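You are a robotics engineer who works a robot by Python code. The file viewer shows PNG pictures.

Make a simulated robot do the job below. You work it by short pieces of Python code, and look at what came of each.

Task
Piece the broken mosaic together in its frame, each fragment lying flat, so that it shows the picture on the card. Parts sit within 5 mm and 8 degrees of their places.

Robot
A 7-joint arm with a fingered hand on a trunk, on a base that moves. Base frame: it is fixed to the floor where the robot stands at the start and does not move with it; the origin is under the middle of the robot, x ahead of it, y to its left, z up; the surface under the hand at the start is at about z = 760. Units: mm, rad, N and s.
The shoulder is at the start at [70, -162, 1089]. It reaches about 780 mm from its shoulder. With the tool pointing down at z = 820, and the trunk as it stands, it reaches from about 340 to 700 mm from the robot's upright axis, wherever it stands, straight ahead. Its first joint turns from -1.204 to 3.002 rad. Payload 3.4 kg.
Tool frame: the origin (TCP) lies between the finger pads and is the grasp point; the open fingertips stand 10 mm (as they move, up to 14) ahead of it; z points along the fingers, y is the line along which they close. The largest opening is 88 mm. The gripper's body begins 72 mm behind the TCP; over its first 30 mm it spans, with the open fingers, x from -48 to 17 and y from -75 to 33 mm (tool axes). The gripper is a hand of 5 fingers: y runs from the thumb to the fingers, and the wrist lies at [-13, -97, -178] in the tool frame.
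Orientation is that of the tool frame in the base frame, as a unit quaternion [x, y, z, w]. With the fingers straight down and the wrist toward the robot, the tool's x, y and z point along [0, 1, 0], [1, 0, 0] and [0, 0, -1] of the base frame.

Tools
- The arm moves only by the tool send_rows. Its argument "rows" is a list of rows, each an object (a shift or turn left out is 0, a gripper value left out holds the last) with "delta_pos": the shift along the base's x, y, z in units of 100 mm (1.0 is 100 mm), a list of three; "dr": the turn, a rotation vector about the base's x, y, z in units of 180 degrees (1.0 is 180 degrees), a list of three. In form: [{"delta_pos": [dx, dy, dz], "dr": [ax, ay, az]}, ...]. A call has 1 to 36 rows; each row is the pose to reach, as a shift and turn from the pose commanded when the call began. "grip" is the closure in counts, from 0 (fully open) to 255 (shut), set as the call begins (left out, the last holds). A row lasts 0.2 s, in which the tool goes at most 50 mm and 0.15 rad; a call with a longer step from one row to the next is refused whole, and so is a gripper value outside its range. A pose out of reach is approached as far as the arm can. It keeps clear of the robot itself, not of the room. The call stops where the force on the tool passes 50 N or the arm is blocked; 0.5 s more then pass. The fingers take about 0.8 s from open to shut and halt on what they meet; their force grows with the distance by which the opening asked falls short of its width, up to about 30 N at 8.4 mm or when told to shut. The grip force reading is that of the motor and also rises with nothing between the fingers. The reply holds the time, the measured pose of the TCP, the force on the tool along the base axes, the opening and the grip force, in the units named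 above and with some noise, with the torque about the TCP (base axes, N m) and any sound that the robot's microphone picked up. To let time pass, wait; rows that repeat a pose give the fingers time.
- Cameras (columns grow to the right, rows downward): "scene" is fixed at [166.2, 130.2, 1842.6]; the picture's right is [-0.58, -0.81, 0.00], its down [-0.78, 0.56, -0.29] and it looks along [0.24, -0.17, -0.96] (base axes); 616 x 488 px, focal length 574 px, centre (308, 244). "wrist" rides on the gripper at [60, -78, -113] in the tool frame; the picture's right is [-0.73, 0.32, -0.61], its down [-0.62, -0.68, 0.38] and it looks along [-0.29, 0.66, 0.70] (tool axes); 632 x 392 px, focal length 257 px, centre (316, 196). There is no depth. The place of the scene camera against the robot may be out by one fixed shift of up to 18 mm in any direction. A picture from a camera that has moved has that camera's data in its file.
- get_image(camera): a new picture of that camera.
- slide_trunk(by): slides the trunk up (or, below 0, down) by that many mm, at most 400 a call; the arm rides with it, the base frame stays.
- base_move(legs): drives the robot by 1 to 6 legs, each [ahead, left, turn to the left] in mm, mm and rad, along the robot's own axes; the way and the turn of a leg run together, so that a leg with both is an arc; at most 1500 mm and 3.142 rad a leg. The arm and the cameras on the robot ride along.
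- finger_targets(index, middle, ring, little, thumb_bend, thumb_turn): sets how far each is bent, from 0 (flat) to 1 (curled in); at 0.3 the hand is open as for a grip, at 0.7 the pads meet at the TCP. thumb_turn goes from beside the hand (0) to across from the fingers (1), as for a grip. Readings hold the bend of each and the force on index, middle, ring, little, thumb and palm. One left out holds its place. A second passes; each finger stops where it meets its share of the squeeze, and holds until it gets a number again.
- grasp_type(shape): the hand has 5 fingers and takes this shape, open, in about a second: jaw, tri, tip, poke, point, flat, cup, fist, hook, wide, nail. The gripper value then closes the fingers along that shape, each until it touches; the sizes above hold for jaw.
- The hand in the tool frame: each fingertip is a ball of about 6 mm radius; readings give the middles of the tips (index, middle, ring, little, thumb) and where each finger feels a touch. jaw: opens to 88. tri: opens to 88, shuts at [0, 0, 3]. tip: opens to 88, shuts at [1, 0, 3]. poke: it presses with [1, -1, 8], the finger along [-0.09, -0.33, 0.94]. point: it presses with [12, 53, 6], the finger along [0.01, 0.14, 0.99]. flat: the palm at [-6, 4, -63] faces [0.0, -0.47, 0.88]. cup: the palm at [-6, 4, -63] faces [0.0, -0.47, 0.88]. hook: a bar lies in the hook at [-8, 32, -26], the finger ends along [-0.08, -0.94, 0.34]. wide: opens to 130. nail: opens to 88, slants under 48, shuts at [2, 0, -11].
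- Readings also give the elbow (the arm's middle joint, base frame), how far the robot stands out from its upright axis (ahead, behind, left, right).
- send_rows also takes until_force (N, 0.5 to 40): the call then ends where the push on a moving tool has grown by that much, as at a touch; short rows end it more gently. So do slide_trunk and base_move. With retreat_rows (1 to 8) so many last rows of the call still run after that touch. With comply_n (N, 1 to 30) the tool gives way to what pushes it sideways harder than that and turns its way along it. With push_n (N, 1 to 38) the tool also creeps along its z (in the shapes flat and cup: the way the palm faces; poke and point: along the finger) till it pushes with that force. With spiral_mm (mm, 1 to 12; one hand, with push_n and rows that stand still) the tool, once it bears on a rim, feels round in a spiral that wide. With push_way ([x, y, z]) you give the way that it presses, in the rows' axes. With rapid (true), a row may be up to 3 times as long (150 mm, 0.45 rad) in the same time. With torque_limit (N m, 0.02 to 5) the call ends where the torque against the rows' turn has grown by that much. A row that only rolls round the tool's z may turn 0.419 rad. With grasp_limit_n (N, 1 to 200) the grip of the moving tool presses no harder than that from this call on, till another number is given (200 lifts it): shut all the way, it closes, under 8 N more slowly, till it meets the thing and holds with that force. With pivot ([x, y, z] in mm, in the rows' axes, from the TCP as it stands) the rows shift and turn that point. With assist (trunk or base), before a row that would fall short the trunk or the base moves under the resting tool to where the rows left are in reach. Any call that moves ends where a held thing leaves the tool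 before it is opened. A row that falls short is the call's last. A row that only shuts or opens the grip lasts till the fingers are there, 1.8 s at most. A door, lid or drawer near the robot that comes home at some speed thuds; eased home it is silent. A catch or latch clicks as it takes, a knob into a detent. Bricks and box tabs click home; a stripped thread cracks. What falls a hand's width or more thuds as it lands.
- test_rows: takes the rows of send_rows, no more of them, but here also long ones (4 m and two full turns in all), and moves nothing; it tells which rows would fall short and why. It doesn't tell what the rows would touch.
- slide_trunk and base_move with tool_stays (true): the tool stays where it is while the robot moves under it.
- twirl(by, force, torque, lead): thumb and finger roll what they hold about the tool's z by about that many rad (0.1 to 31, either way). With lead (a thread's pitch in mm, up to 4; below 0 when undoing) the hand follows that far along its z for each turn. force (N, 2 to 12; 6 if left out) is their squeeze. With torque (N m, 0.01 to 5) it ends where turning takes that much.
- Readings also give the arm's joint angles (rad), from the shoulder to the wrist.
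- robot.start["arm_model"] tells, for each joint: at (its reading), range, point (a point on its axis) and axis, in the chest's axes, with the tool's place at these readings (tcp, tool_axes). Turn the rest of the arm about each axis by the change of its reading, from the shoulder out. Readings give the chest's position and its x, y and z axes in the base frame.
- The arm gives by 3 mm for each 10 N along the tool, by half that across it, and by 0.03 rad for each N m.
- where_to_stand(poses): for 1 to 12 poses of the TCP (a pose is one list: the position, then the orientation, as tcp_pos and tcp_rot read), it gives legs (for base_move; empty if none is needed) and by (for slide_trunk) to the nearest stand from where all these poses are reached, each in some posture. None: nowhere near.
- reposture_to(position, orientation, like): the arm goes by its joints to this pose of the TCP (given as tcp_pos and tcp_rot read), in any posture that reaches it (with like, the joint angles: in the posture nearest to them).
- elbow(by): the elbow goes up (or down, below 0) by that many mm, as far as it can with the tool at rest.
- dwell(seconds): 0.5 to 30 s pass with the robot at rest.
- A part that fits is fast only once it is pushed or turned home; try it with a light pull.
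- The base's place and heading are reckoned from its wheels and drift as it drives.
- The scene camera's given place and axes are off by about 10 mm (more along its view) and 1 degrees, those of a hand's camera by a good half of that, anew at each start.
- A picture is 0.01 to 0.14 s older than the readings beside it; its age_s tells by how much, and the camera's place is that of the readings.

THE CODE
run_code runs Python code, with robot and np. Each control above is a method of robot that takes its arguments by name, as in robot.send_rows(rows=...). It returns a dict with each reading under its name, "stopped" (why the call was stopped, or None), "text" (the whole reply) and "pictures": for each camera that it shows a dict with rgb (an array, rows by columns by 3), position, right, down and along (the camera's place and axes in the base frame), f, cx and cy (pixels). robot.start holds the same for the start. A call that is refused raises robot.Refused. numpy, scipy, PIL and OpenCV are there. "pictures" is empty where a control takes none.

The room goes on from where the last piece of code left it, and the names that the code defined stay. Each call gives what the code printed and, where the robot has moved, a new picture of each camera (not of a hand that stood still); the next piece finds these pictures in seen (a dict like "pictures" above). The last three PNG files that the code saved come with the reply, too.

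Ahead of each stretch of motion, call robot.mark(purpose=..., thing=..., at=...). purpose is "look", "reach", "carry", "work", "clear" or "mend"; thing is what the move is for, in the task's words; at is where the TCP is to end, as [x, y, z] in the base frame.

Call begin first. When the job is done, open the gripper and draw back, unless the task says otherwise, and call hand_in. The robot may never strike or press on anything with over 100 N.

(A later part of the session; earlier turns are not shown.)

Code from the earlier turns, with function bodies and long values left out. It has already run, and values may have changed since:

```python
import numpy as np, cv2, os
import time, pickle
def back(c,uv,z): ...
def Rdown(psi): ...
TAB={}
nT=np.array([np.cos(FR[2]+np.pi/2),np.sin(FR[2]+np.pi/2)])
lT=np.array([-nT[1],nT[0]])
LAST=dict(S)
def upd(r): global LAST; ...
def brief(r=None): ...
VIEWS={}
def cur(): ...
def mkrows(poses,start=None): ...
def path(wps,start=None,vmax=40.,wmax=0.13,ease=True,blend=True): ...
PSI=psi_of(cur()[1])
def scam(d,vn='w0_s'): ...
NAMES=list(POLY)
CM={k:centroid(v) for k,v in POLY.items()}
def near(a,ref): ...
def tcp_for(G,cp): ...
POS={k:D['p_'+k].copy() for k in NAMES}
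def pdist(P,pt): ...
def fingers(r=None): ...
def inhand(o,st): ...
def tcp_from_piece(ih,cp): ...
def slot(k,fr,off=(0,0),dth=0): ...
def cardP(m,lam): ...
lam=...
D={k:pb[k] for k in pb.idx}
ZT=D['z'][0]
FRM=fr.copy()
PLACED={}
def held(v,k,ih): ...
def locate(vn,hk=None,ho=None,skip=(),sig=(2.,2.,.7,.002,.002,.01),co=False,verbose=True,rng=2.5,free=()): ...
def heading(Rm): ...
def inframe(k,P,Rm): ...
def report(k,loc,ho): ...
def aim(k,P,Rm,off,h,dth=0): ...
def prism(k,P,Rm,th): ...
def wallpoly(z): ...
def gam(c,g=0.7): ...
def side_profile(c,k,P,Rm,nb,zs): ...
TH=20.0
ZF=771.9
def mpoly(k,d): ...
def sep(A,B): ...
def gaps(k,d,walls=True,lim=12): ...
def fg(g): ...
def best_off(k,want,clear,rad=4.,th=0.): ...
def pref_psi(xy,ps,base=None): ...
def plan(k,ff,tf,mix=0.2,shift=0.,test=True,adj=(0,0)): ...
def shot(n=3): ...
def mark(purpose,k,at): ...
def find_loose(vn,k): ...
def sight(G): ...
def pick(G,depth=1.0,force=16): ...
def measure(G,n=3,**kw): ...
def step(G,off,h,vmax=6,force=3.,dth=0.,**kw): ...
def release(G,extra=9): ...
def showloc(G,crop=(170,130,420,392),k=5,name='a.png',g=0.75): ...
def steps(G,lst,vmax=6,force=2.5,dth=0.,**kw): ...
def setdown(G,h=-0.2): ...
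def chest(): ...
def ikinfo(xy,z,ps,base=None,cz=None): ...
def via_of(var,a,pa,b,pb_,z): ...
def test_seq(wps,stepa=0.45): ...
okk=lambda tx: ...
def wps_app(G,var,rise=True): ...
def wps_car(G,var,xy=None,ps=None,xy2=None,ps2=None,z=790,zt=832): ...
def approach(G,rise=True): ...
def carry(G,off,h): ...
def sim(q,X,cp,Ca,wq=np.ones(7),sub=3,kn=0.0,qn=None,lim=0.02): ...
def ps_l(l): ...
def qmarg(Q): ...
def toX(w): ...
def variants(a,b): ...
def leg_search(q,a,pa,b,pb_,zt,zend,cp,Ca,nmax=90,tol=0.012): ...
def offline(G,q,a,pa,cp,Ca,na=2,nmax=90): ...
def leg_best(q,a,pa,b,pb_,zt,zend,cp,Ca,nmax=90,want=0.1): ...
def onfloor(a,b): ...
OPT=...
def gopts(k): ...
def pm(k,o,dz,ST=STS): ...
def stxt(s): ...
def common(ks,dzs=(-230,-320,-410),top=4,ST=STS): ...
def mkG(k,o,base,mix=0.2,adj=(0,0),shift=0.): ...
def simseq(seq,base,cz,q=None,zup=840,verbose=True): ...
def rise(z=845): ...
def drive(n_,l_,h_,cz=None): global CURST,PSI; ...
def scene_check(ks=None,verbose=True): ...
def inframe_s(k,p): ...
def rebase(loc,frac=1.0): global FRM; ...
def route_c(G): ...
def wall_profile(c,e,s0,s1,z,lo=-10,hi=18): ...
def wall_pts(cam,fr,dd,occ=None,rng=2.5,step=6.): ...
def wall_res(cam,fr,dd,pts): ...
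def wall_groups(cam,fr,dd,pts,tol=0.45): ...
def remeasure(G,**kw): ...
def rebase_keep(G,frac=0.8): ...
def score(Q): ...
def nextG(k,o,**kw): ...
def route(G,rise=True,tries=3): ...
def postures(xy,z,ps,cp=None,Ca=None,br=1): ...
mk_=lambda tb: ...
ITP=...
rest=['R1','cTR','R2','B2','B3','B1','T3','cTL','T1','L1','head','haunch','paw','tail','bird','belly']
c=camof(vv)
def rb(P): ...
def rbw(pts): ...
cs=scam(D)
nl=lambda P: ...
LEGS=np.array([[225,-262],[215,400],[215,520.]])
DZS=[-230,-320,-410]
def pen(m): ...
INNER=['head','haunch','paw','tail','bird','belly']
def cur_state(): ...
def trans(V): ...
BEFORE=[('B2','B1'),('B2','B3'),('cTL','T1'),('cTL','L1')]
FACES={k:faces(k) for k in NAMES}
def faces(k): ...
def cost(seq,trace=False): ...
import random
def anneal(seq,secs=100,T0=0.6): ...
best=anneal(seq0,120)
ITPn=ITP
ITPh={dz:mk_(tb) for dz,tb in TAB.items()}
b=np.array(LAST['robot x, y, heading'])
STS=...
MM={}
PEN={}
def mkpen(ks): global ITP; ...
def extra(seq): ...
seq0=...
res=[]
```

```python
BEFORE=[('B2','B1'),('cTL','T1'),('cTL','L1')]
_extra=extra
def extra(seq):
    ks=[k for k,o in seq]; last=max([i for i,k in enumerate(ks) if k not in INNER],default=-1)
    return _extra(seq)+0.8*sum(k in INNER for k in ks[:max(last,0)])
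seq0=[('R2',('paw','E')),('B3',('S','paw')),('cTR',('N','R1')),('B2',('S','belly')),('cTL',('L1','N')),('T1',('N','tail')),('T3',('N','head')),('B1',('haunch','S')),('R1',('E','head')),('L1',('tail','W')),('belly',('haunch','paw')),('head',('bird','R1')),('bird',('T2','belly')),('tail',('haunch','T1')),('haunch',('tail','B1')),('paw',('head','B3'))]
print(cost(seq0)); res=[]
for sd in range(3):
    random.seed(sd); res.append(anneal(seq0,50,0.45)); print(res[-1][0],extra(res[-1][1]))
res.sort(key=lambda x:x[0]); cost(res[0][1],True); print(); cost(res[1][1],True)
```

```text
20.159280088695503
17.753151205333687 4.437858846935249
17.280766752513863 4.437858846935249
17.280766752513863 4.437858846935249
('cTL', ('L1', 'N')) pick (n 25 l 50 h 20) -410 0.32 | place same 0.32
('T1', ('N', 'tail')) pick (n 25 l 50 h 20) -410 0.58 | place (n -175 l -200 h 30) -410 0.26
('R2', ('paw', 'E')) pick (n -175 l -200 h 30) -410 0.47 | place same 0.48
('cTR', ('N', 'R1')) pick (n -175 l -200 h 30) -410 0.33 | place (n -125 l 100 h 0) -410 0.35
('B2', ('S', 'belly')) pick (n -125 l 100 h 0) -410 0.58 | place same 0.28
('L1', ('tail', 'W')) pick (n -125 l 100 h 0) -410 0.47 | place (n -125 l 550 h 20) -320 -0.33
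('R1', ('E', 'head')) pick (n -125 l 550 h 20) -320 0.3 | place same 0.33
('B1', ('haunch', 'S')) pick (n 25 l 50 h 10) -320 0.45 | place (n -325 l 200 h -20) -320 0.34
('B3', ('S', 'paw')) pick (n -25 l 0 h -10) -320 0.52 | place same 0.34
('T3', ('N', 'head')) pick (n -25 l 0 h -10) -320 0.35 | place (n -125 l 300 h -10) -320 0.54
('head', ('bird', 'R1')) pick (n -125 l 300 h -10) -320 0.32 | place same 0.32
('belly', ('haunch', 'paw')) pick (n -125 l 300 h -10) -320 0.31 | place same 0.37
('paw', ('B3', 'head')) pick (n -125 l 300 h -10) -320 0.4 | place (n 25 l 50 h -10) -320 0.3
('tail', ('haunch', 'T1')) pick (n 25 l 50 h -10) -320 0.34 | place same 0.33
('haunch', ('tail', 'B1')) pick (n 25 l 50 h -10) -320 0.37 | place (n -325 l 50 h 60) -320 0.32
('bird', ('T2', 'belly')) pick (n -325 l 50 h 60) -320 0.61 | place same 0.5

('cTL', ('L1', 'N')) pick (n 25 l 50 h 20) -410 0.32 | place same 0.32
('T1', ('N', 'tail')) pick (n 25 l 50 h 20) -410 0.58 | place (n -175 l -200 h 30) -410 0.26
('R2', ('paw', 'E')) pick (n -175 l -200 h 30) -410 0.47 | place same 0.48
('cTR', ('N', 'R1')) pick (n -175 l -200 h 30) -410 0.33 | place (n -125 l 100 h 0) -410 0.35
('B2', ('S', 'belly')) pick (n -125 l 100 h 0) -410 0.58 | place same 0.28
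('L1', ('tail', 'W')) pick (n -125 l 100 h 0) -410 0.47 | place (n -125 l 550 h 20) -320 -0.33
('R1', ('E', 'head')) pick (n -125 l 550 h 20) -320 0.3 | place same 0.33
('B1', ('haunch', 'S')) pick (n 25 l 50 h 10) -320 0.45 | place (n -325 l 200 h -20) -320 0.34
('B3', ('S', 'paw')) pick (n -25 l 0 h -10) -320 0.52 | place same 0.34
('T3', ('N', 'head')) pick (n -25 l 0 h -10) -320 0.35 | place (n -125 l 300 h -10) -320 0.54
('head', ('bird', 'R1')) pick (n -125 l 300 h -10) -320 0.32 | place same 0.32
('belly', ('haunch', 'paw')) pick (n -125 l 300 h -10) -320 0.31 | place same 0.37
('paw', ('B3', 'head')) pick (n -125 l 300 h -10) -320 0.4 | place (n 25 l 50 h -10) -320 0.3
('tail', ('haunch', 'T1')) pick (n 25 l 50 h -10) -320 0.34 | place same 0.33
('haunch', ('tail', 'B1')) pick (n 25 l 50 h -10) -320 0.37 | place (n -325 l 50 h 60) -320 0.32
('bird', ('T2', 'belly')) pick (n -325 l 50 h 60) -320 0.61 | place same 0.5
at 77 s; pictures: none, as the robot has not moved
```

```python
def beststand(tasks,dzs=(-230,-320,-410),nmax=10,near_=None,top=3,high=False):
    """tasks: (k,o,0 pick / 1 place)"""
    global ITP
    ST=np.array([[*onfloor(a,b_),np.radians(h)] for a in range(-340,nmax+1,25) for b_ in range(-450,551,25) for h in range(-30,71,10) if np.hypot(*(LEGS-[a,b_]).T).min()>=335 and (a<=-25 or h<=50)])
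    b=np.array(LAST['robot x, y, heading']) if near_ is None else near_; out=[]
    ITP=ITPh if high else ITPn
    for dz in dzs:
        M=np.array([pm(k,o,dz,ST)[t] for k,o,t in tasks]); sc=np.minimum(M.min(0),0.42)+0.05*M.mean(0)-1e-4*np.linalg.norm(ST[:,:2]-b[:2],axis=1)-0.03*np.abs(ST[:,2]-b[2])
        for i in np.argsort(-sc)[:top]: print(dz,stxt(ST[i]),M[:,i].round(2))
    ITP=ITPn
beststand([('cTL',('L1','N'),0),('cTL',('L1','N'),1),('T1',('N','tail'),0)])
```

```text
-230 (n 10 l 0 h 50) [0.48 0.19 0.52]
-230 (n 10 l 25 h 50) [0.46 0.18 0.48]
-230 (n 10 l 50 h 40) [0.62 0.17 0.62]
-320 (n 10 l 0 h 30) [0.69 0.26 0.73]
-320 (n 10 l 75 h 50) [0.33 0.25 0.42]
-320 (n 10 l 25 h 30) [0.62 0.26 0.73]
-410 (n 10 l 0 h 30) [0.38 0.33 0.6 ]
-410 (n 10 l 0 h 40) [0.39 0.32 0.61]
-410 (n 10 l 25 h 30) [0.31 0.32 0.58]
at 77 s; pictures: none, as the robot has not moved
```

```python
def trunk(cz):
    r=upd(robot.slide_trunk(by=float(cz-LAST['chest position'][2]))); brief()
trunk(1185)
mark('reach','cTL',(*POS['cTL'][:2],ZT-1))
drive(10,10,30)
vn=shot(3); loc=locate(vn,sig=(10,10,.7,.002,.002,.03),co=14); rebase(loc)
G=nextG('cTL',('L1','N')); route(G)
```

```text
t 78.8 stop None tcp [298.1, 85.8, 898.5] psi 81.3 z-axis [-0.006  0.    -1.   ] F [0.0, 0.1, 0.0] w 66.7 gf 0.0 q [1.857, 2.119, -2.011, 1.534, 2.056, -1.126, -1.286] chest z 1182.4
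t 81.9 stop None tcp [486.1, -343.4, 898.2] psi 62.5 z-axis [-0.008  0.002 -1.   ] F [-0.1, 0.0, -0.8] w 66.7 gf 0.1 q [1.857, 2.119, -2.009, 1.534, 2.056, -1.127, -1.286] chest z 1183.1
  base [19.5, -0.2, 0.543] (n 19 l 4 h 31)
  loc e [-5.96  0.15 -0.53] [-0.02 -0.18 -0.51] sd [0.25 0.22 0.14] 0.04 T2:0.6 T3:0.5 cTR:0.6 head:0.4 haunch:0.7 R2:0.5 B1:0.4 B3:0.3 wall1(17):0.5 wall2(14):0.4
  moved {'T2': ([-0.1, -0.1], -0.0), 'T3': ([0.5, -0.4], -0.1), 'cTR': ([0.3, -0.3], -0.0), 'head': ([0.4, -0.2], -0.1), 'haunch': ([0.1, -0.3], -0.0), 'R2': ([0.4, -0.3], -0.1), 'B1': ([0.5, -0.6], -0.1), 'B3': ([0.4, -0.5], -0.2)}
  frame now [306.8 -17.6] -101.72
cTL ('L1', 'N') w 48.4 off 0.0 mg 10.2 pick [ 673. -285.] 12 place [401.  66.] 174 clear [(28.6, 'T3'), (67.5, 'T1')]
   direct: every row is in reach
at 82 s; pictures: scene, wrist
```

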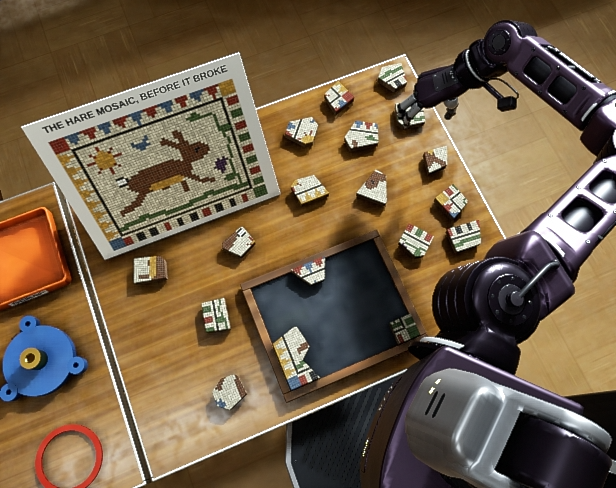

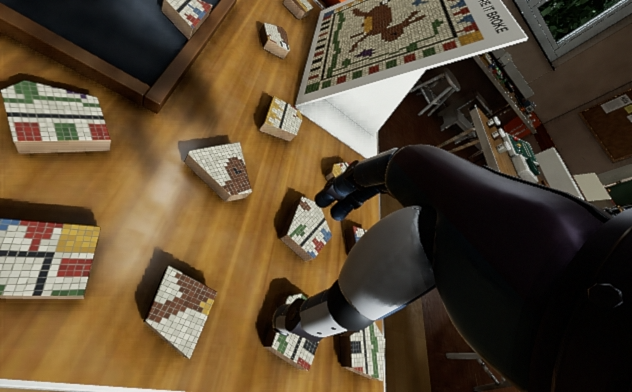

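```python
from scipy.spatial import ConvexHull
cf=cardP(np.array([[-147,-114],[147,-114],[147,138],[-147,138.]]),lam); print(cf.round())
WEDGE=ConvexHull(np.vstack([cf,np.c_[cf[2:,:2],[760,760]]])).equations
_g=lambda *r:np.stack(np.meshgrid(*r),-1).reshape(-1,3)
HANDPTS=np.vstack([_g([-14,14],[-50,0,50],[9]),_g([-48,20],[-57,0,62],[-25,-60,-109]),_g([-55,30],[-140,-55],[-140,-220]),_g([40,85],[-100,-55],[-135,-95]),_g([-35,35],[-35,35],[21])]).astype(float)
def cardclear(X):
    d=1e9
    for x in X:
        P=HANDPTS@Rdown(x[3]).T+x[:3]; d=min(d,(P@WEDGE[:,:3].T+WEDGE[:,3]).max(1).min())
    return d
def go(wps,grip=None,test=True,vmax=40.,wmax=0.13,**kw):
    global PSI
    X=path(wps,vmax=vmax,wmax=wmax)
    assert len(X)<=36,len(X)
    cc=cardclear(X)
    if cc<15: raise RuntimeError('too near the card %.0f'%cc)
    rows=mkrows([(x[:3],Rdown(x[3])) for x in X])
    if test:
        tx=robot.test_rows(rows=rows)['text']
        if not okk(tx): raise RuntimeError(tx)
    if grip is not None: kw['grip']=int(round(grip))
    r=upd(robot.send_rows(rows=rows,**kw)); PSI=X[-1,3]; brief(); return r
def adopt(loc):
    for k in loc['obs']:
        if k not in PLACED: POS[k]=POS[k]+loc['pb'][k]
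adopt(loc)
print(cardclear(path(wps_app(G,None,False))),cardclear(path(wps_app(G,None,False)+wps_car(G,None))))
approach(G,rise=False)
```

```text
[[ 642.  289.  762.]
 [ 561.  -71.  762.]
 [ 715. -105. 1036.]
 [ 796.  255. 1036.]]
130.34650439187655 4.786073306424946
t 84.8 stop None tcp [670.4, -284.7, 806.3] psi 12.2 z-axis [ 0.002 -0.001 -1.   ] F [-1.2, 0.2, 0.2] w 66.8 gf 0.0 q [1.361, 1.421, -2.157, 1.189, 1.936, -0.185, -0.056] chest z 1184.0
  seen cTL [ 670.5 -286.7  780.5] 96.4 deg expected [ 671.5 -284.9] 96.5 rms 10.5 con 50.3
at 85 s; pictures: scene, wrist
```

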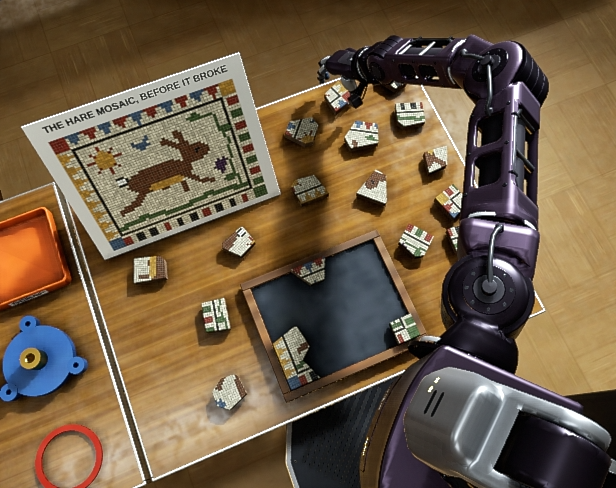

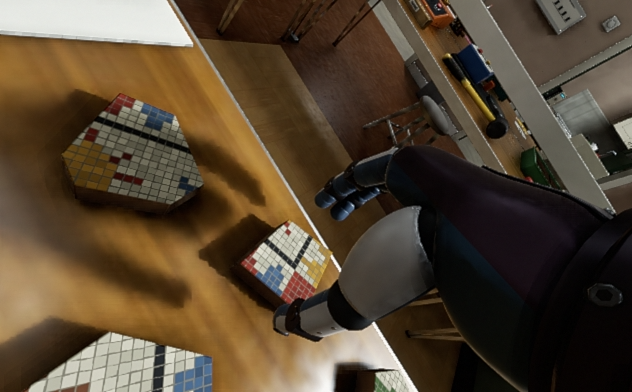

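```python
CVARS=[None,(0,.5,-50,-35),(0,.5,-80,-50),(0,.35,-50,-35),(0,.65,-50,-35),(40,.5,0,0),(40,.5,-50,-35),(0,.3,0,0),(0,.7,0,0),(90,.5,-50,-35),(90,.5,0,0)]
def carry(G,off,h,dry=False,pre=None):
    k=G['k']; p,R=cur()
    if dry: xy2,ps2,z,a,pa=G['xy2'],G['ps2'],790+h,G['xy'],G['ps']
    else:
        xy2,ps2=tcp_from_piece(G['ih'],slot(k,FRM,off)); ps2=near(ps2,G['ps2']); z=ZF+TH+h+G['ih'][0][2]; a,pa=p[:2],PSI
    zt=max(832,z+16,p[2] if not dry and p[2]<860 else 0)
    for vc in ([G['vc']] if G.get('vc') else [])+CVARS:
        w=wps_car(G,vc,a,pa,xy2,ps2,z,zt)
        if p[2]>=828 and not dry: w=w[1:]
        X=path(w,wmax=0.145,vmax=45)
        if len(X)>34 or cardclear(X)<35: continue
        X=np.vstack([X,np.r_[xy2,790,ps2]])
        tx=robot.test_rows(rows=mkrows([(x[:3],Rdown(x[3])) for x in X]))['text']
        if okk(tx): break
        print('   ',vc,tx[:110])
    else:
        if dry: return False
        raise RuntimeError('no way to carry')
    G['vc']=vc; print('  carry by',vc,'card clearance %.0f'%cardclear(X))
    if dry: return True
    mark('carry',k,(*xy2,ZF+TH-1)); go(w,wmax=0.145,vmax=45,test=False); fingers()
assert carry(G,None,13,dry=True)
pick(G)
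carry(G,(1.5,-1.5),13)
measure(G,rng=3.5); showloc(G,(0,0,420,392),4)
```

```text
carry by (0, 0.5, -50, -35) card clearance 36
t 86.6 stop None tcp [674.0, -286.2, 778.9] psi 12.3 z-axis [-0.003 -0.    -1.   ] F [0.5, -0.2, 0.4] w 62.9 gf 0.0 q [1.087, 1.356, -1.934, 1.077, 2.253, -0.162, -0.372] chest z 1184.0
t 87.9 stop None tcp [674.1, -286.1, 778.9] psi 12.3 z-axis [-0.003 -0.    -1.   ] F [0.2, -0.1, -0.4] w 45.2 gf 15.9 q [1.089, 1.356, -1.934, 1.077, 2.251, -0.162, -0.37] chest z 1184.0
t 88.7 stop None tcp [674.1, -286.1, 778.8] psi 12.3 z-axis [-0.003 -0.003 -1.   ] F [0.5, -0.5, -0.1] w 40.4 gf 15.9 q [1.087, 1.356, -1.934, 1.075, 2.251, -0.162, -0.37] chest z 1184.0
  ff [8.4, 7.7, 0.0, 0.0, 15.8, 0.1] tips [[7.8, 25.2, 2.9], [-8.7, 26.3, 2.3], [0.5, -30.4, 2.8]] touch [[7.7, 22.0, 3.0], [-8.4, 22.3, 3.3], None, None, [0.0, -25.7, 3.1]]
  in hand [-0.25 -2.77 -1.69] tilt [ 0.1 -0.3] turned 0.8 rms 9.6 con 49.6
  carry by (0, 0.5, -50, -35) card clearance 44
t 94.4 stop None tcp [396.8, 65.7, 803.8] psi 173.7 z-axis [-0.006 -0.003 -1.   ] F [0.3, 0.4, -0.6] w 40.1 gf 16.6 q [1.372, 0.771, -2.012, 1.695, 2.075, -1.082, -1.845] chest z 1184.2
  ff [8.3, 7.5, 0.0, 0.0, 15.8, 0.0] tips [[7.8, 25.2, 2.9], [-8.7, 26.3, 2.3], [0.5, -30.4, 2.8]] touch [[6.4, 22.2, 3.3], [-8.2, 22.1, 2.5], None, None, [-0.3, -26.4, 3.0]]
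  loc e [-2.98  0.72  0.36] [ 0.01  0.09 -0.03] sd [0.1  0.15 0.12] 0.06 T2:0.1 R1:0.3 L2:0.4 cBL:0.3 wall2(11):0.5
  moved {'T2': ([0.1, -0.0], -0.0), 'R1': ([1.2, -0.2], -0.1), 'L2': ([0.1, 0.1], 0.2), 'cBL': ([-0.0, -0.1], 0.1)}
  held cTL off 0.65 -5.00 mm 0.21 deg over bed 13.65 tilt [-1.3  0.5] rms 8.8 sd [0.11 0.11 0.18]
  gaps {'W': 2.02} in hand [-0.47 -2.84 -1.41]
at 94 s; pictures: scene, wrist, a.png
```

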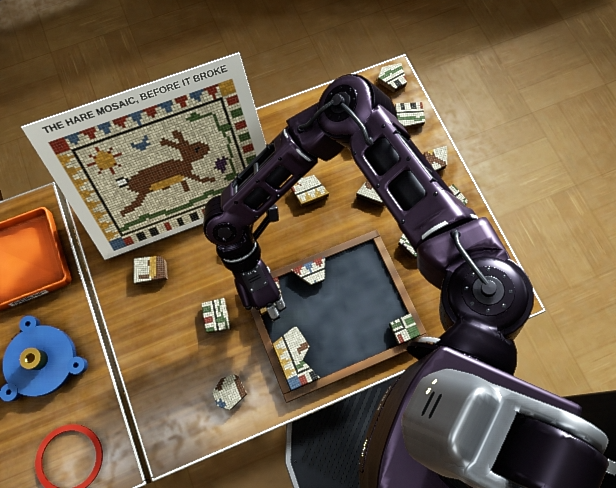

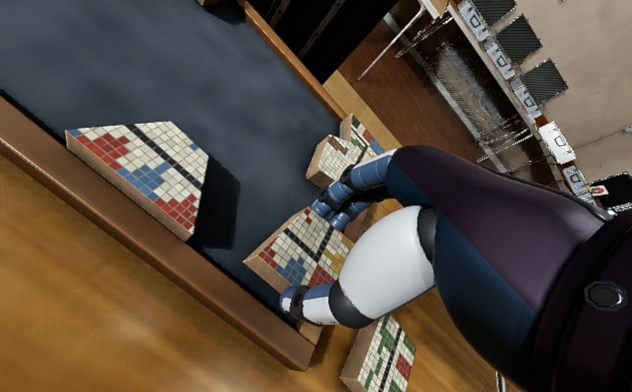

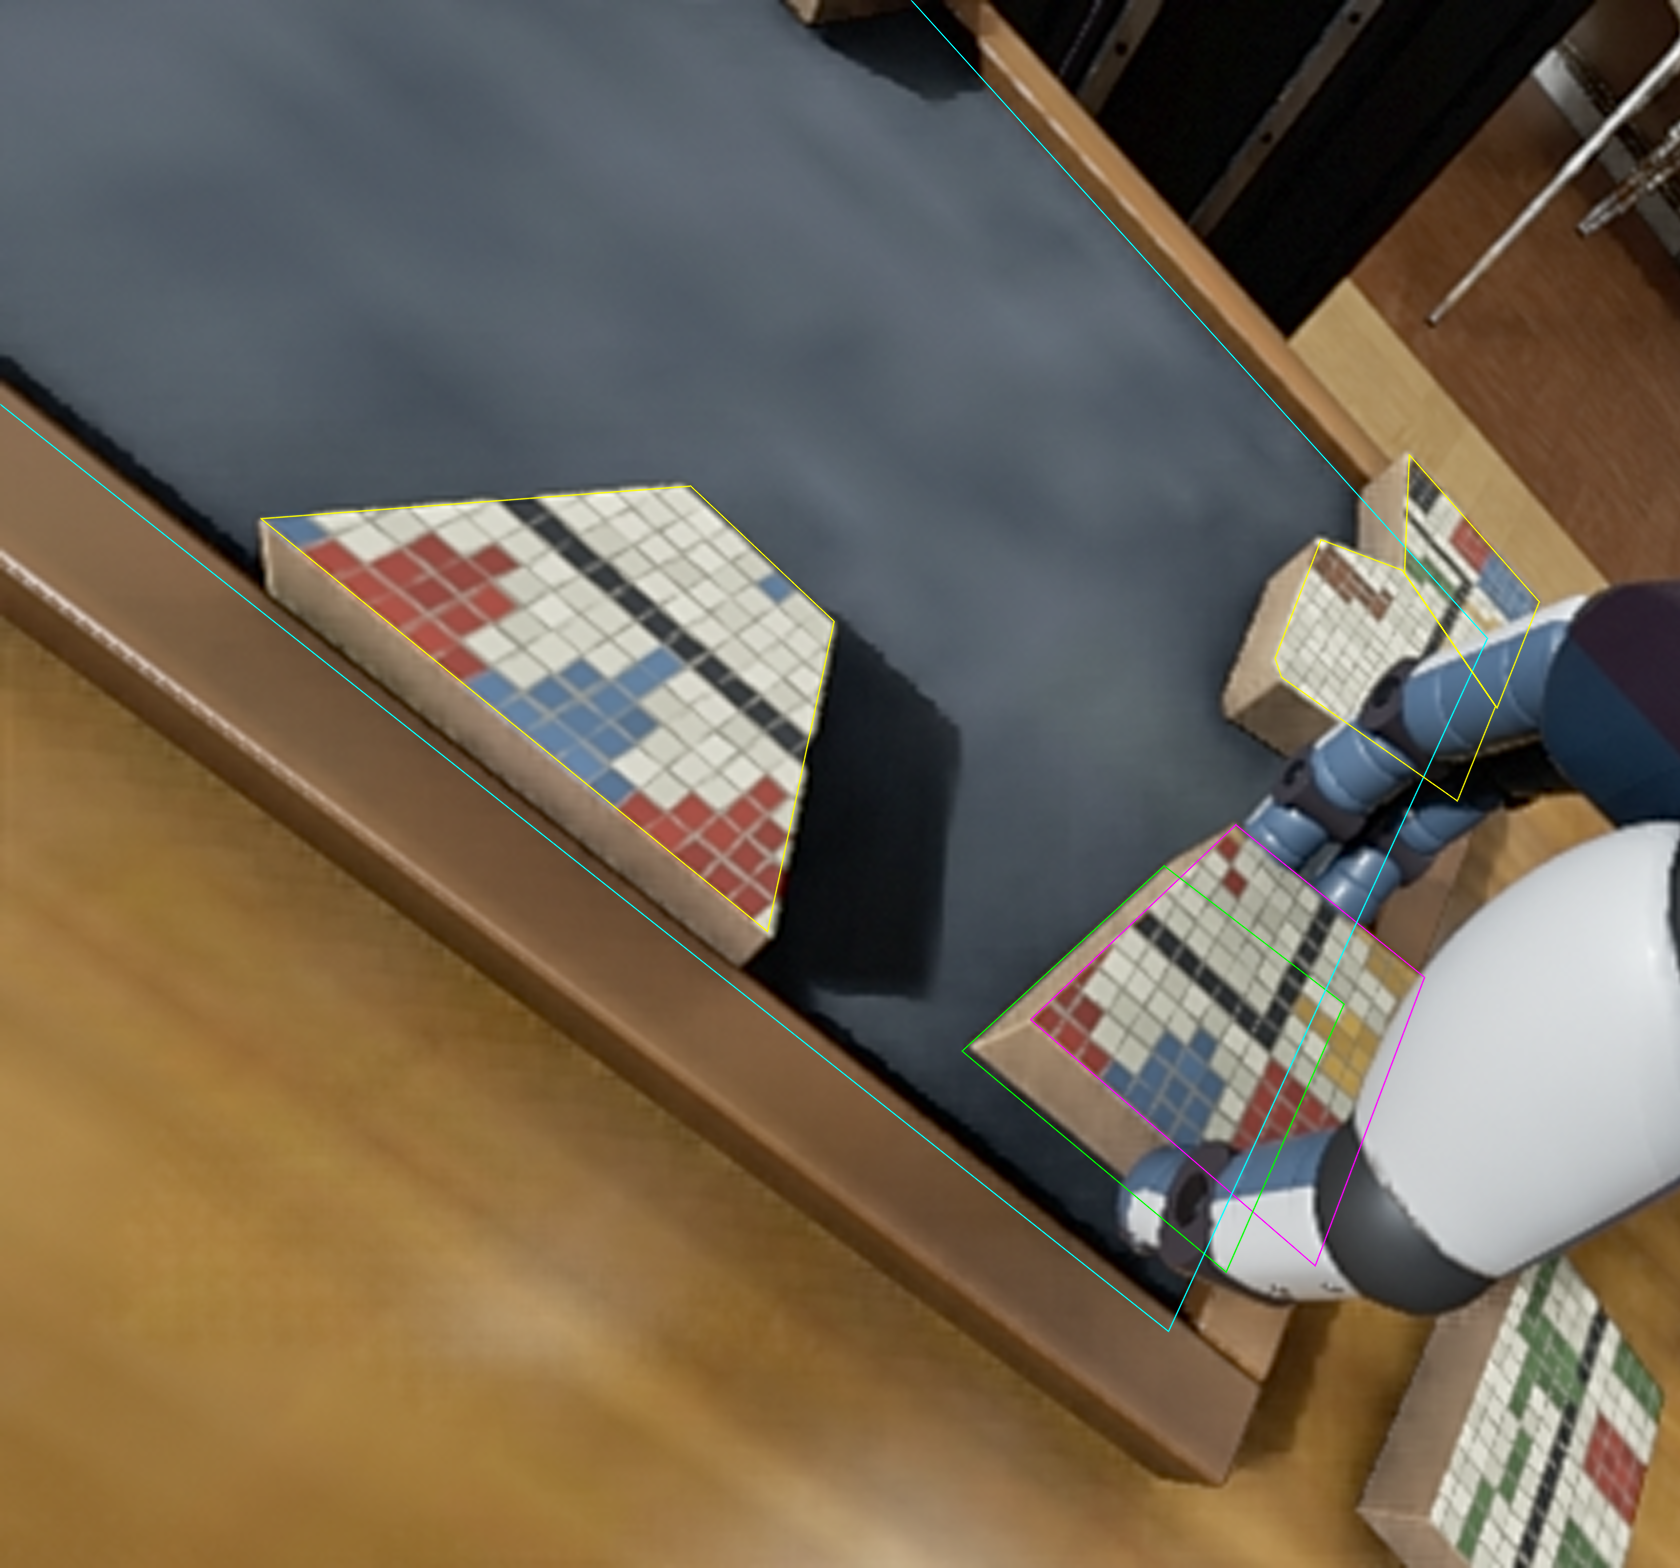

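```python
steps(G,[((0.6,-1.2),9),((0.5,-0.8),3.0),((-1.8,1.6),2.2)],vmax=4)
measure(G,rng=3.5)
```

```text
t 95.8 stop None tcp [403.1, 65.9, 792.2] psi 173.5 z-axis [ 0.001  0.001 -1.   ] F [-1.9, 0.3, -0.7] w 40.1 gf 15.9 q [1.342, 0.759, -2.005, 1.644, 2.07, -1.079, -1.876] chest z 1184.2
  loc e [-2.45  0.55  0.15] [-0.07  0.09 -0.15] sd [0.11 0.16 0.12] 0.06 T2:0.2 R1:0.4 L2:0.4 cBL:0.3 wall2(7):0.8
  moved {'T2': ([0.0, -0.1], 0.0), 'R1': ([1.2, -0.2], -0.1), 'L2': ([0.1, 0.1], 0.2), 'cBL': ([-0.0, -0.1], 0.1)}
  held cTL off -0.76 1.54 mm 0.00 deg over bed 1.80 tilt [-1.1  0.2] rms 9.1 sd [0.11 0.11 0.18]
  gaps {'W': 0.69, 'N': 0.01} in hand [-0.49 -2.71 -1.35]
at 96 s; pictures: scene, wrist
```

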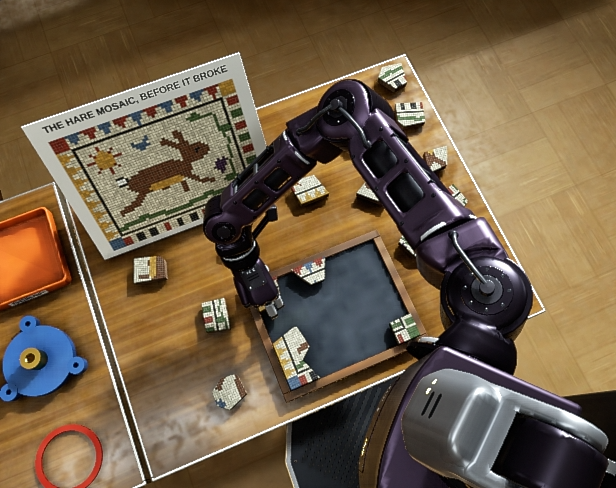

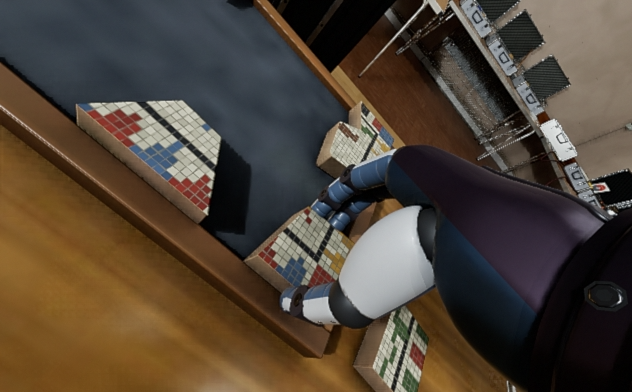

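```python
steps(G,[((-1.2,1.4),0.0)],force=2.); G['h']=0; release(G)
beststand([('T1',('N','tail'),1),('R2',('paw','E'),0),('R2',('paw','E'),1),('cTR',('N','R1'),0)],dzs=(-320,-410))
def route_a(G,rise=True):
    cp,Ca=chest(); p,R=cur(); f=lambda v:v and np.round(v,2).tolist()
    def cands():
        yield from CVARS[:3]
        for x in leg_best(LAST['joint angles'],p,PSI,G['xy'],G['ps'],826,778,cp,Ca,want=0.14)[:6]:
            if x[1]: yield x[1]
        yield from CVARS[3:]
    for va in cands():
        w=wps_app(G,va,rise); X=path(w,wmax=0.145,vmax=45); cc=cardclear(X)
        if cc<min(35,cardclear(X[-1:])-3) or len(X)>34: continue
        X=np.vstack([X,np.r_[G['xy'],778,G['ps']]])
        tx=robot.test_rows(rows=mkrows([(x[:3],Rdown(x[3])) for x in X]))['text']
        if okk(tx): G['va']=va; print('  approach by',f(va),'card clearance %.0f'%cc); return True
        print('   ',f(va),tx[:110])
    return False
G=nextG('T1',('N','tail'))
if route_a(G): approach(G)
```

```text
t 96.3 stop None tcp [404.1, 66.1, 791.8] psi 173.5 z-axis [ 0.001  0.001 -1.   ] F [-1.9, -1.4, 0.2] w 40.1 gf 16.0 q [1.339, 0.756, -2.004, 1.637, 2.072, -1.079, -1.88] chest z 1184.2
t 97.7 stop None tcp [404.2, 66.3, 791.5] psi 173.5 z-axis [ 0.004  0.001 -1.   ] F [0.9, 0.4, 0.7] w 58.3 gf 0.0 q [1.337, 0.756, -2.004, 1.634, 2.07, -1.079, -1.881] chest z 1184.2
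  ff [0.0, 0.1, 0.0, 0.0, 0.0, 0.0] tips [[8.5, 35.0, 3.6], [-8.0, 34.8, 3.3], [0.0, -35.8, 3.1]] touch None
  loc e [-2.41  0.82 -1.19] [-0.01  0.13 -0.15] sd [0.11 0.16 0.12] 0.06 T2:0.1 R1:0.4 L2:0.4 cBL:0.3 wall2(7):0.7
  moved {'T2': ([0.0, -0.1], -0.0), 'R1': ([1.2, -0.1], -0.1), 'L2': ([0.1, 0.1], 0.2), 'cBL': ([-0.0, -0.1], 0.1)}
  held cTL off -1.12 1.60 mm 0.04 deg over bed 0.40 tilt [-0. -0.] rms 9.1 sd [0.09 0.09 0.15]
  gaps {'W': 0.31, 'N': -0.07}
-320 (n -190 l -200 h 20) [0.24 0.33 0.5  0.23]
-320 (n -165 l -175 h 10) [0.22 0.34 0.48 0.25]
-320 (n -165 l -150 h 10) [0.22 0.33 0.43 0.22]
-410 (n -190 l -250 h 40) [0.28 0.45 0.55 0.29]
-410 (n -165 l -225 h 30) [0.27 0.5  0.5  0.37]
-410 (n -190 l -275 h 50) [0.28 0.46 0.52 0.29]
T1 ('N', 'tail') w 58.4 off 2.5 mg 6.0 pick [ 649. -176.] 38 place [388.  22.] -11 clear [(41.6, 'T3'), (82.3, 'L1')]
at 98 s; pictures: scene, wrist
```

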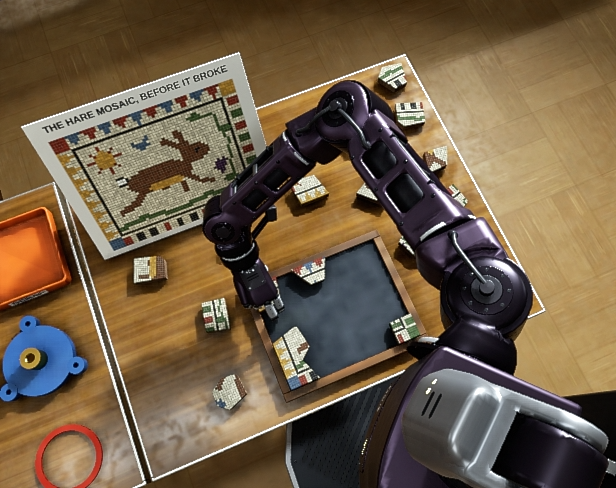

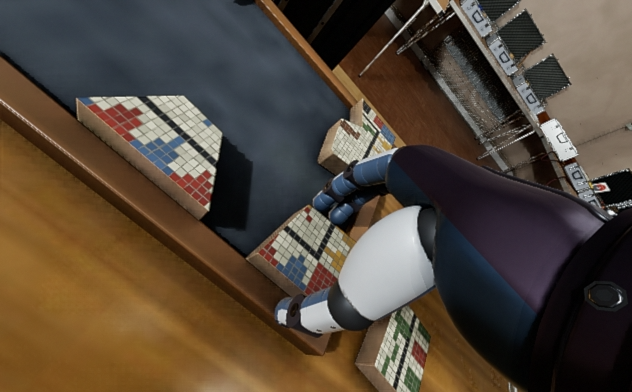

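```python
def tipclear(G,off=(0,0)):
    y=np.array([np.cos(G['a']),np.sin(G['a'])]);x=np.array([-y[1],y[0]]); out={}
    for nm,t_ in (('index',7.3*x+(G['w']/2+2.5)*y),('middle',-7.3*x+(G['w']/2+2.5)*y),('thumb',-(G['w']/2+4)*y)):
        out[nm]=min((round(float(pdist(mpoly(j,d),G['c']+off+t_))-6,1),j) for j,d in PLACED.items() if j!=G['k'])
    print('  tips to laid fragments',out)
CVARS=[None,(0,.5,-50,-35),(0,.5,-80,-50),(0,.5,-30,-100),(0,.5,-40,-140),(0,.35,-50,-35),(0,.65,-50,-35),(40,.5,0,0),(40,.5,-50,-35),(40,.5,-30,-100),(0,.7,-40,-140),(0,.3,-40,-140),(0,.3,0,0),(0,.7,0,0),(90,.5,-50,-35),(90,.5,0,0)]
G=nextG('T1',('N','tail'),shift=4.5); tipclear(G,(-0.8,1.2))
print(cardclear([np.r_[G['xy'],778,G['ps']]]))
if route_a(G): approach(G)
```

```text
T1 ('N', 'tail') w 58.4 off 4.5 mg 7.6 pick [ 648. -174.] 38 place [388.  24.] -11 clear [(42.1, 'T3'), (80.3, 'L1')]
  tips to laid fragments {'index': (3.0, 'cTL'), 'middle': (2.7, 'T2'), 'thumb': (23.8, 'cTL')}
20.873045719717638
  approach by [0.0, 0.5, -30.0, -100.0] card clearance 20
t 102.7 stop None tcp [647.4, -175.0, 805.1] psi 38.3 z-axis [ 0.004  0.003 -1.   ] F [-0.8, -0.2, 0.0] w 58.3 gf 0.1 q [1.367, 1.363, -2.103, 1.358, 2.157, -0.225, -0.578] chest z 1185.7
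  seen T1 [ 648.6 -182.2  780.4] -52.1 deg expected [ 648.2 -179.5] -52.0 rms 9.6 con 47.9
at 103 s; pictures: scene, wrist
```

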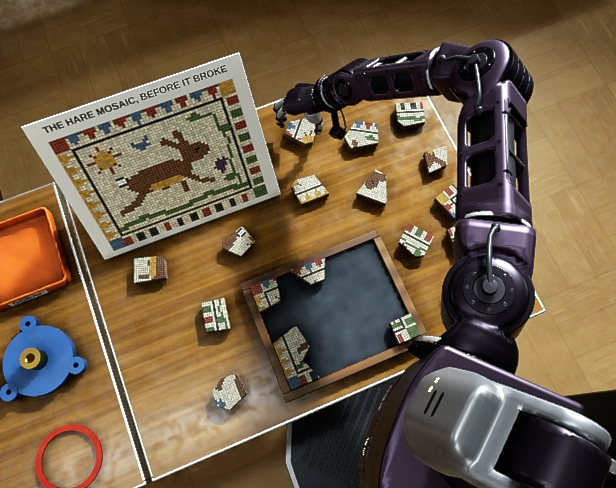

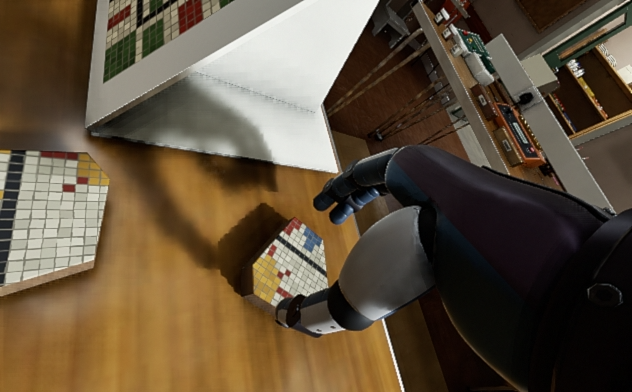

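```python
CMDLOG=[]
if not hasattr(robot,'_sr'): robot._sr=robot.send_rows
def sr(rows,**kw):
    p0=np.array(LAST['tcp_pos']); r=robot._sr(rows=rows,**kw); dl=np.array(rows[-1].get('delta_pos',[0,0,0]))*100
    CMDLOG.append((dl,np.array(r['tcp_pos'])-p0,r['stopped'] is not None))
    if np.abs(dl).max()>0: print('   lag',(np.array(r['tcp_pos'])-p0-dl).round(1))
    return r
robot.send_rows=sr
pick(G)
print('  grip point off by',((G['ih'][1].T@(-G['ih'][0]))[:2]+CM['T1']-G['c']).round(1))
```

```text
lag [1.8 0.  0. ]
t 104.3 stop None tcp [650.0, -176.7, 779.4] psi 37.8 z-axis [-0.005 -0.002 -1.   ] F [-0.4, 0.5, 0.7] w 72.2 gf 0.2 q [1.166, 1.311, -1.95, 1.264, 2.332, -0.211, -0.757] chest z 1185.7
t 105.9 stop None tcp [649.9, -176.8, 779.4] psi 37.8 z-axis [-0.004 -0.003 -1.   ] F [0.0, 0.1, 0.3] w 52.9 gf 16.0 q [1.168, 1.311, -1.951, 1.265, 2.33, -0.211, -0.756] chest z 1185.7
  ff [7.8, 7.3, 0.0, 0.0, 14.9, 0.0] tips [[7.3, 32.6, 2.6], [-6.4, 32.0, 3.4], [-0.6, -33.9, 3.7]] touch [[6.9, 27.7, 3.5], [-7.0, 28.0, 3.1], None, None, [-0.3, -30.0, 3.0]]
  in hand [-3.26 -3.32 -2.38] tilt [ 0.3 -0.3] turned -0.2 rms 10.9 con 51.8
  grip point off by [1.2 0.2]
at 106 s; pictures: scene, wrist
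```

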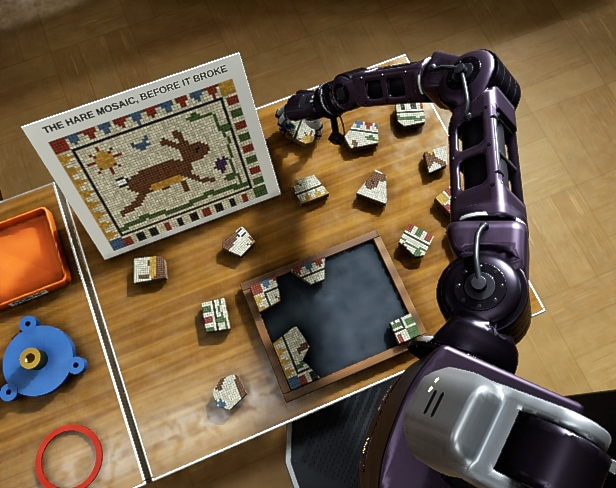

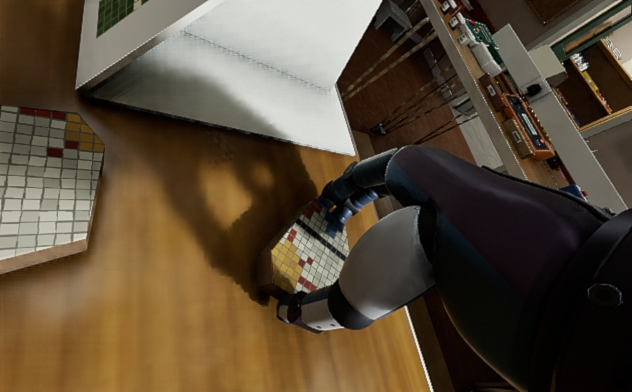

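```python
def reloc(G=None):
    vn=shot(3); ho=None
    if G: ho=held(VIEWS[vn],G['k'],G['ih']); G['ih']=inhand(ho,LAST); print('  in hand',G['ih'][0].round(2),'rms %.1f'%ho['rms'])
    loc=locate(vn,G and G['k'],ho,sig=(10,10,.7,.002,.002,.03),co=14); rebase(loc)
    if G:
        G['xy2'],ps2=tcp_for(G,slot(G['k'],FRM)); G['ps2']=pref_psi(G['xy2'],ps2)
    return loc
mark('carry','T1',(*G['xy2'],791))
rise(835); fingers()
drive(-185,-240,38)
loc=reloc(G)
off,cl=best_off('T1',(-0.8,1.2),2.5,rad=7); print(off,cl,best_off('T1',(-0.8,2),0.45))
```

```text
lag [-2.2 -1.2 -0.5]
t 107.0 stop None tcp [647.7, -178.0, 834.5] psi 38.3 z-axis [-0.     0.004 -1.   ] F [0.1, 0.0, -1.5] w 51.5 gf 16.0 q [1.466, 1.428, -2.098, 1.422, 1.969, -0.316, -0.415] chest z 1185.6
  ff [7.7, 7.5, 0.1, 0.0, 15.3, 0.0] tips [[7.3, 32.6, 2.6], [-6.4, 32.0, 3.4], [-0.6, -33.9, 3.7]] touch [[6.7, 27.9, 2.9], [-6.7, 27.9, 2.6], None, None, [1.0, -29.4, 3.1]]
t 109.0 stop None tcp [407.6, -297.2, 834.6] psi 45.3 z-axis [ 0.002  0.01  -1.   ] F [0.3, 0.3, -0.8] w 52.0 gf 15.8 q [1.463, 1.424, -2.096, 1.419, 1.972, -0.316, -0.419] chest z 1186.0
  base [-234.1, -196.9, 0.671] (n -185 l -244 h 38)
  in hand [-3.55 -3.49 -2.37] rms 11.3
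  loc e [4.69 4.46 0.21] [-0.13  0.07  0.05] sd [0.19 0.19 0.1 ] 0.05 cTR:0.7 head:0.4 haunch:0.5 R2:0.5 B2:0.6 B3:0.2 wall1(15):0.3 wall10(15):0.3
  moved {'cTR': ([0.1, -0.3], 0.0), 'head': ([0.1, -0.4], -0.1), 'haunch': ([0.1, -0.4], -0.0), 'R2': ([0.1, -0.3], 0.0), 'B2': ([0.4, -0.4], -0.2), 'B3': ([-0.0, -0.4], -0.1)}
  frame now [302.3 -22. ] -101.77
[-0.3 -2.6] 2.496682074061165 (array([-0.8,  1.1]), np.float64(0.44999999999999707))
at 109 s; pictures: scene, wrist
```

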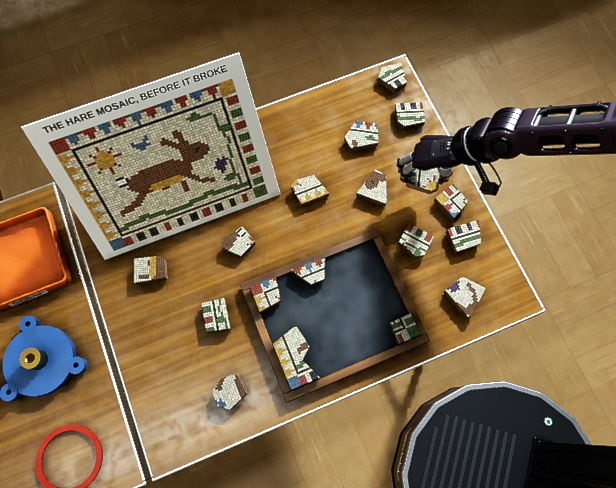

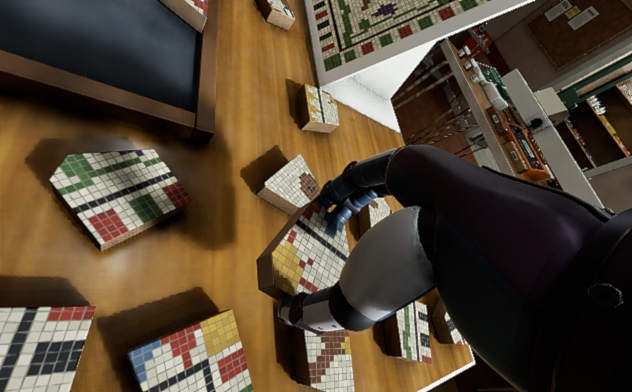

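```python
off,cl=best_off('T1',(-0.8,1.2),3.2,rad=8); print(off,cl); G['pre']=off
carry(G,off,24)
measure(G,rng=3.5); showloc(G,(0,0,420,392),4)
```

```text
[ 0.1 -4.6] 3.2117879959720934
  carry by None card clearance 114
   lag [3.1 1.8 0.3]
t 111.6 stop None tcp [382.5, 21.2, 813.8] psi -13.1 z-axis [-0.006  0.001 -1.   ] F [0.8, 0.1, -0.6] w 50.5 gf 15.7 q [1.316, 0.449, -1.831, 1.103, 0.838, -1.241, 1.854] chest z 1185.4
  ff [8.0, 7.3, 0.1, 0.0, 15.2, 0.0] tips [[7.8, 31.9, 3.3], [-6.4, 32.0, 3.4], [-0.5, -33.6, 2.1]] touch [[8.3, 27.5, 3.5], [-6.9, 27.9, 2.5], None, None, [0.9, -30.1, 2.2]]
  loc e [-1.6   0.77  0.27] [-0.04  0.1   0.02] sd [0.15 0.19 0.1 ] 0.06 cTL:0.5 tail:0.3 R1:0.1 wall9(3):0.2 wall10(5):0.2
  moved {'cTL': ([-0.4, 0.1], 0.0), 'tail': ([0.4, -0.4], -0.2), 'R1': ([1.1, -0.5], -0.1)}
  held T1 off -3.67 -3.70 mm -1.10 deg over bed 25.03 tilt [0.6 1.2] rms 10.6 sd [0.14 0.16 0.25]
  gaps {'T2': 5.56, 'cTL': -0.88, 'N': 4.88} in hand [-2.63 -3.57 -2.83]
at 112 s; pictures: scene, wrist, a.png
```

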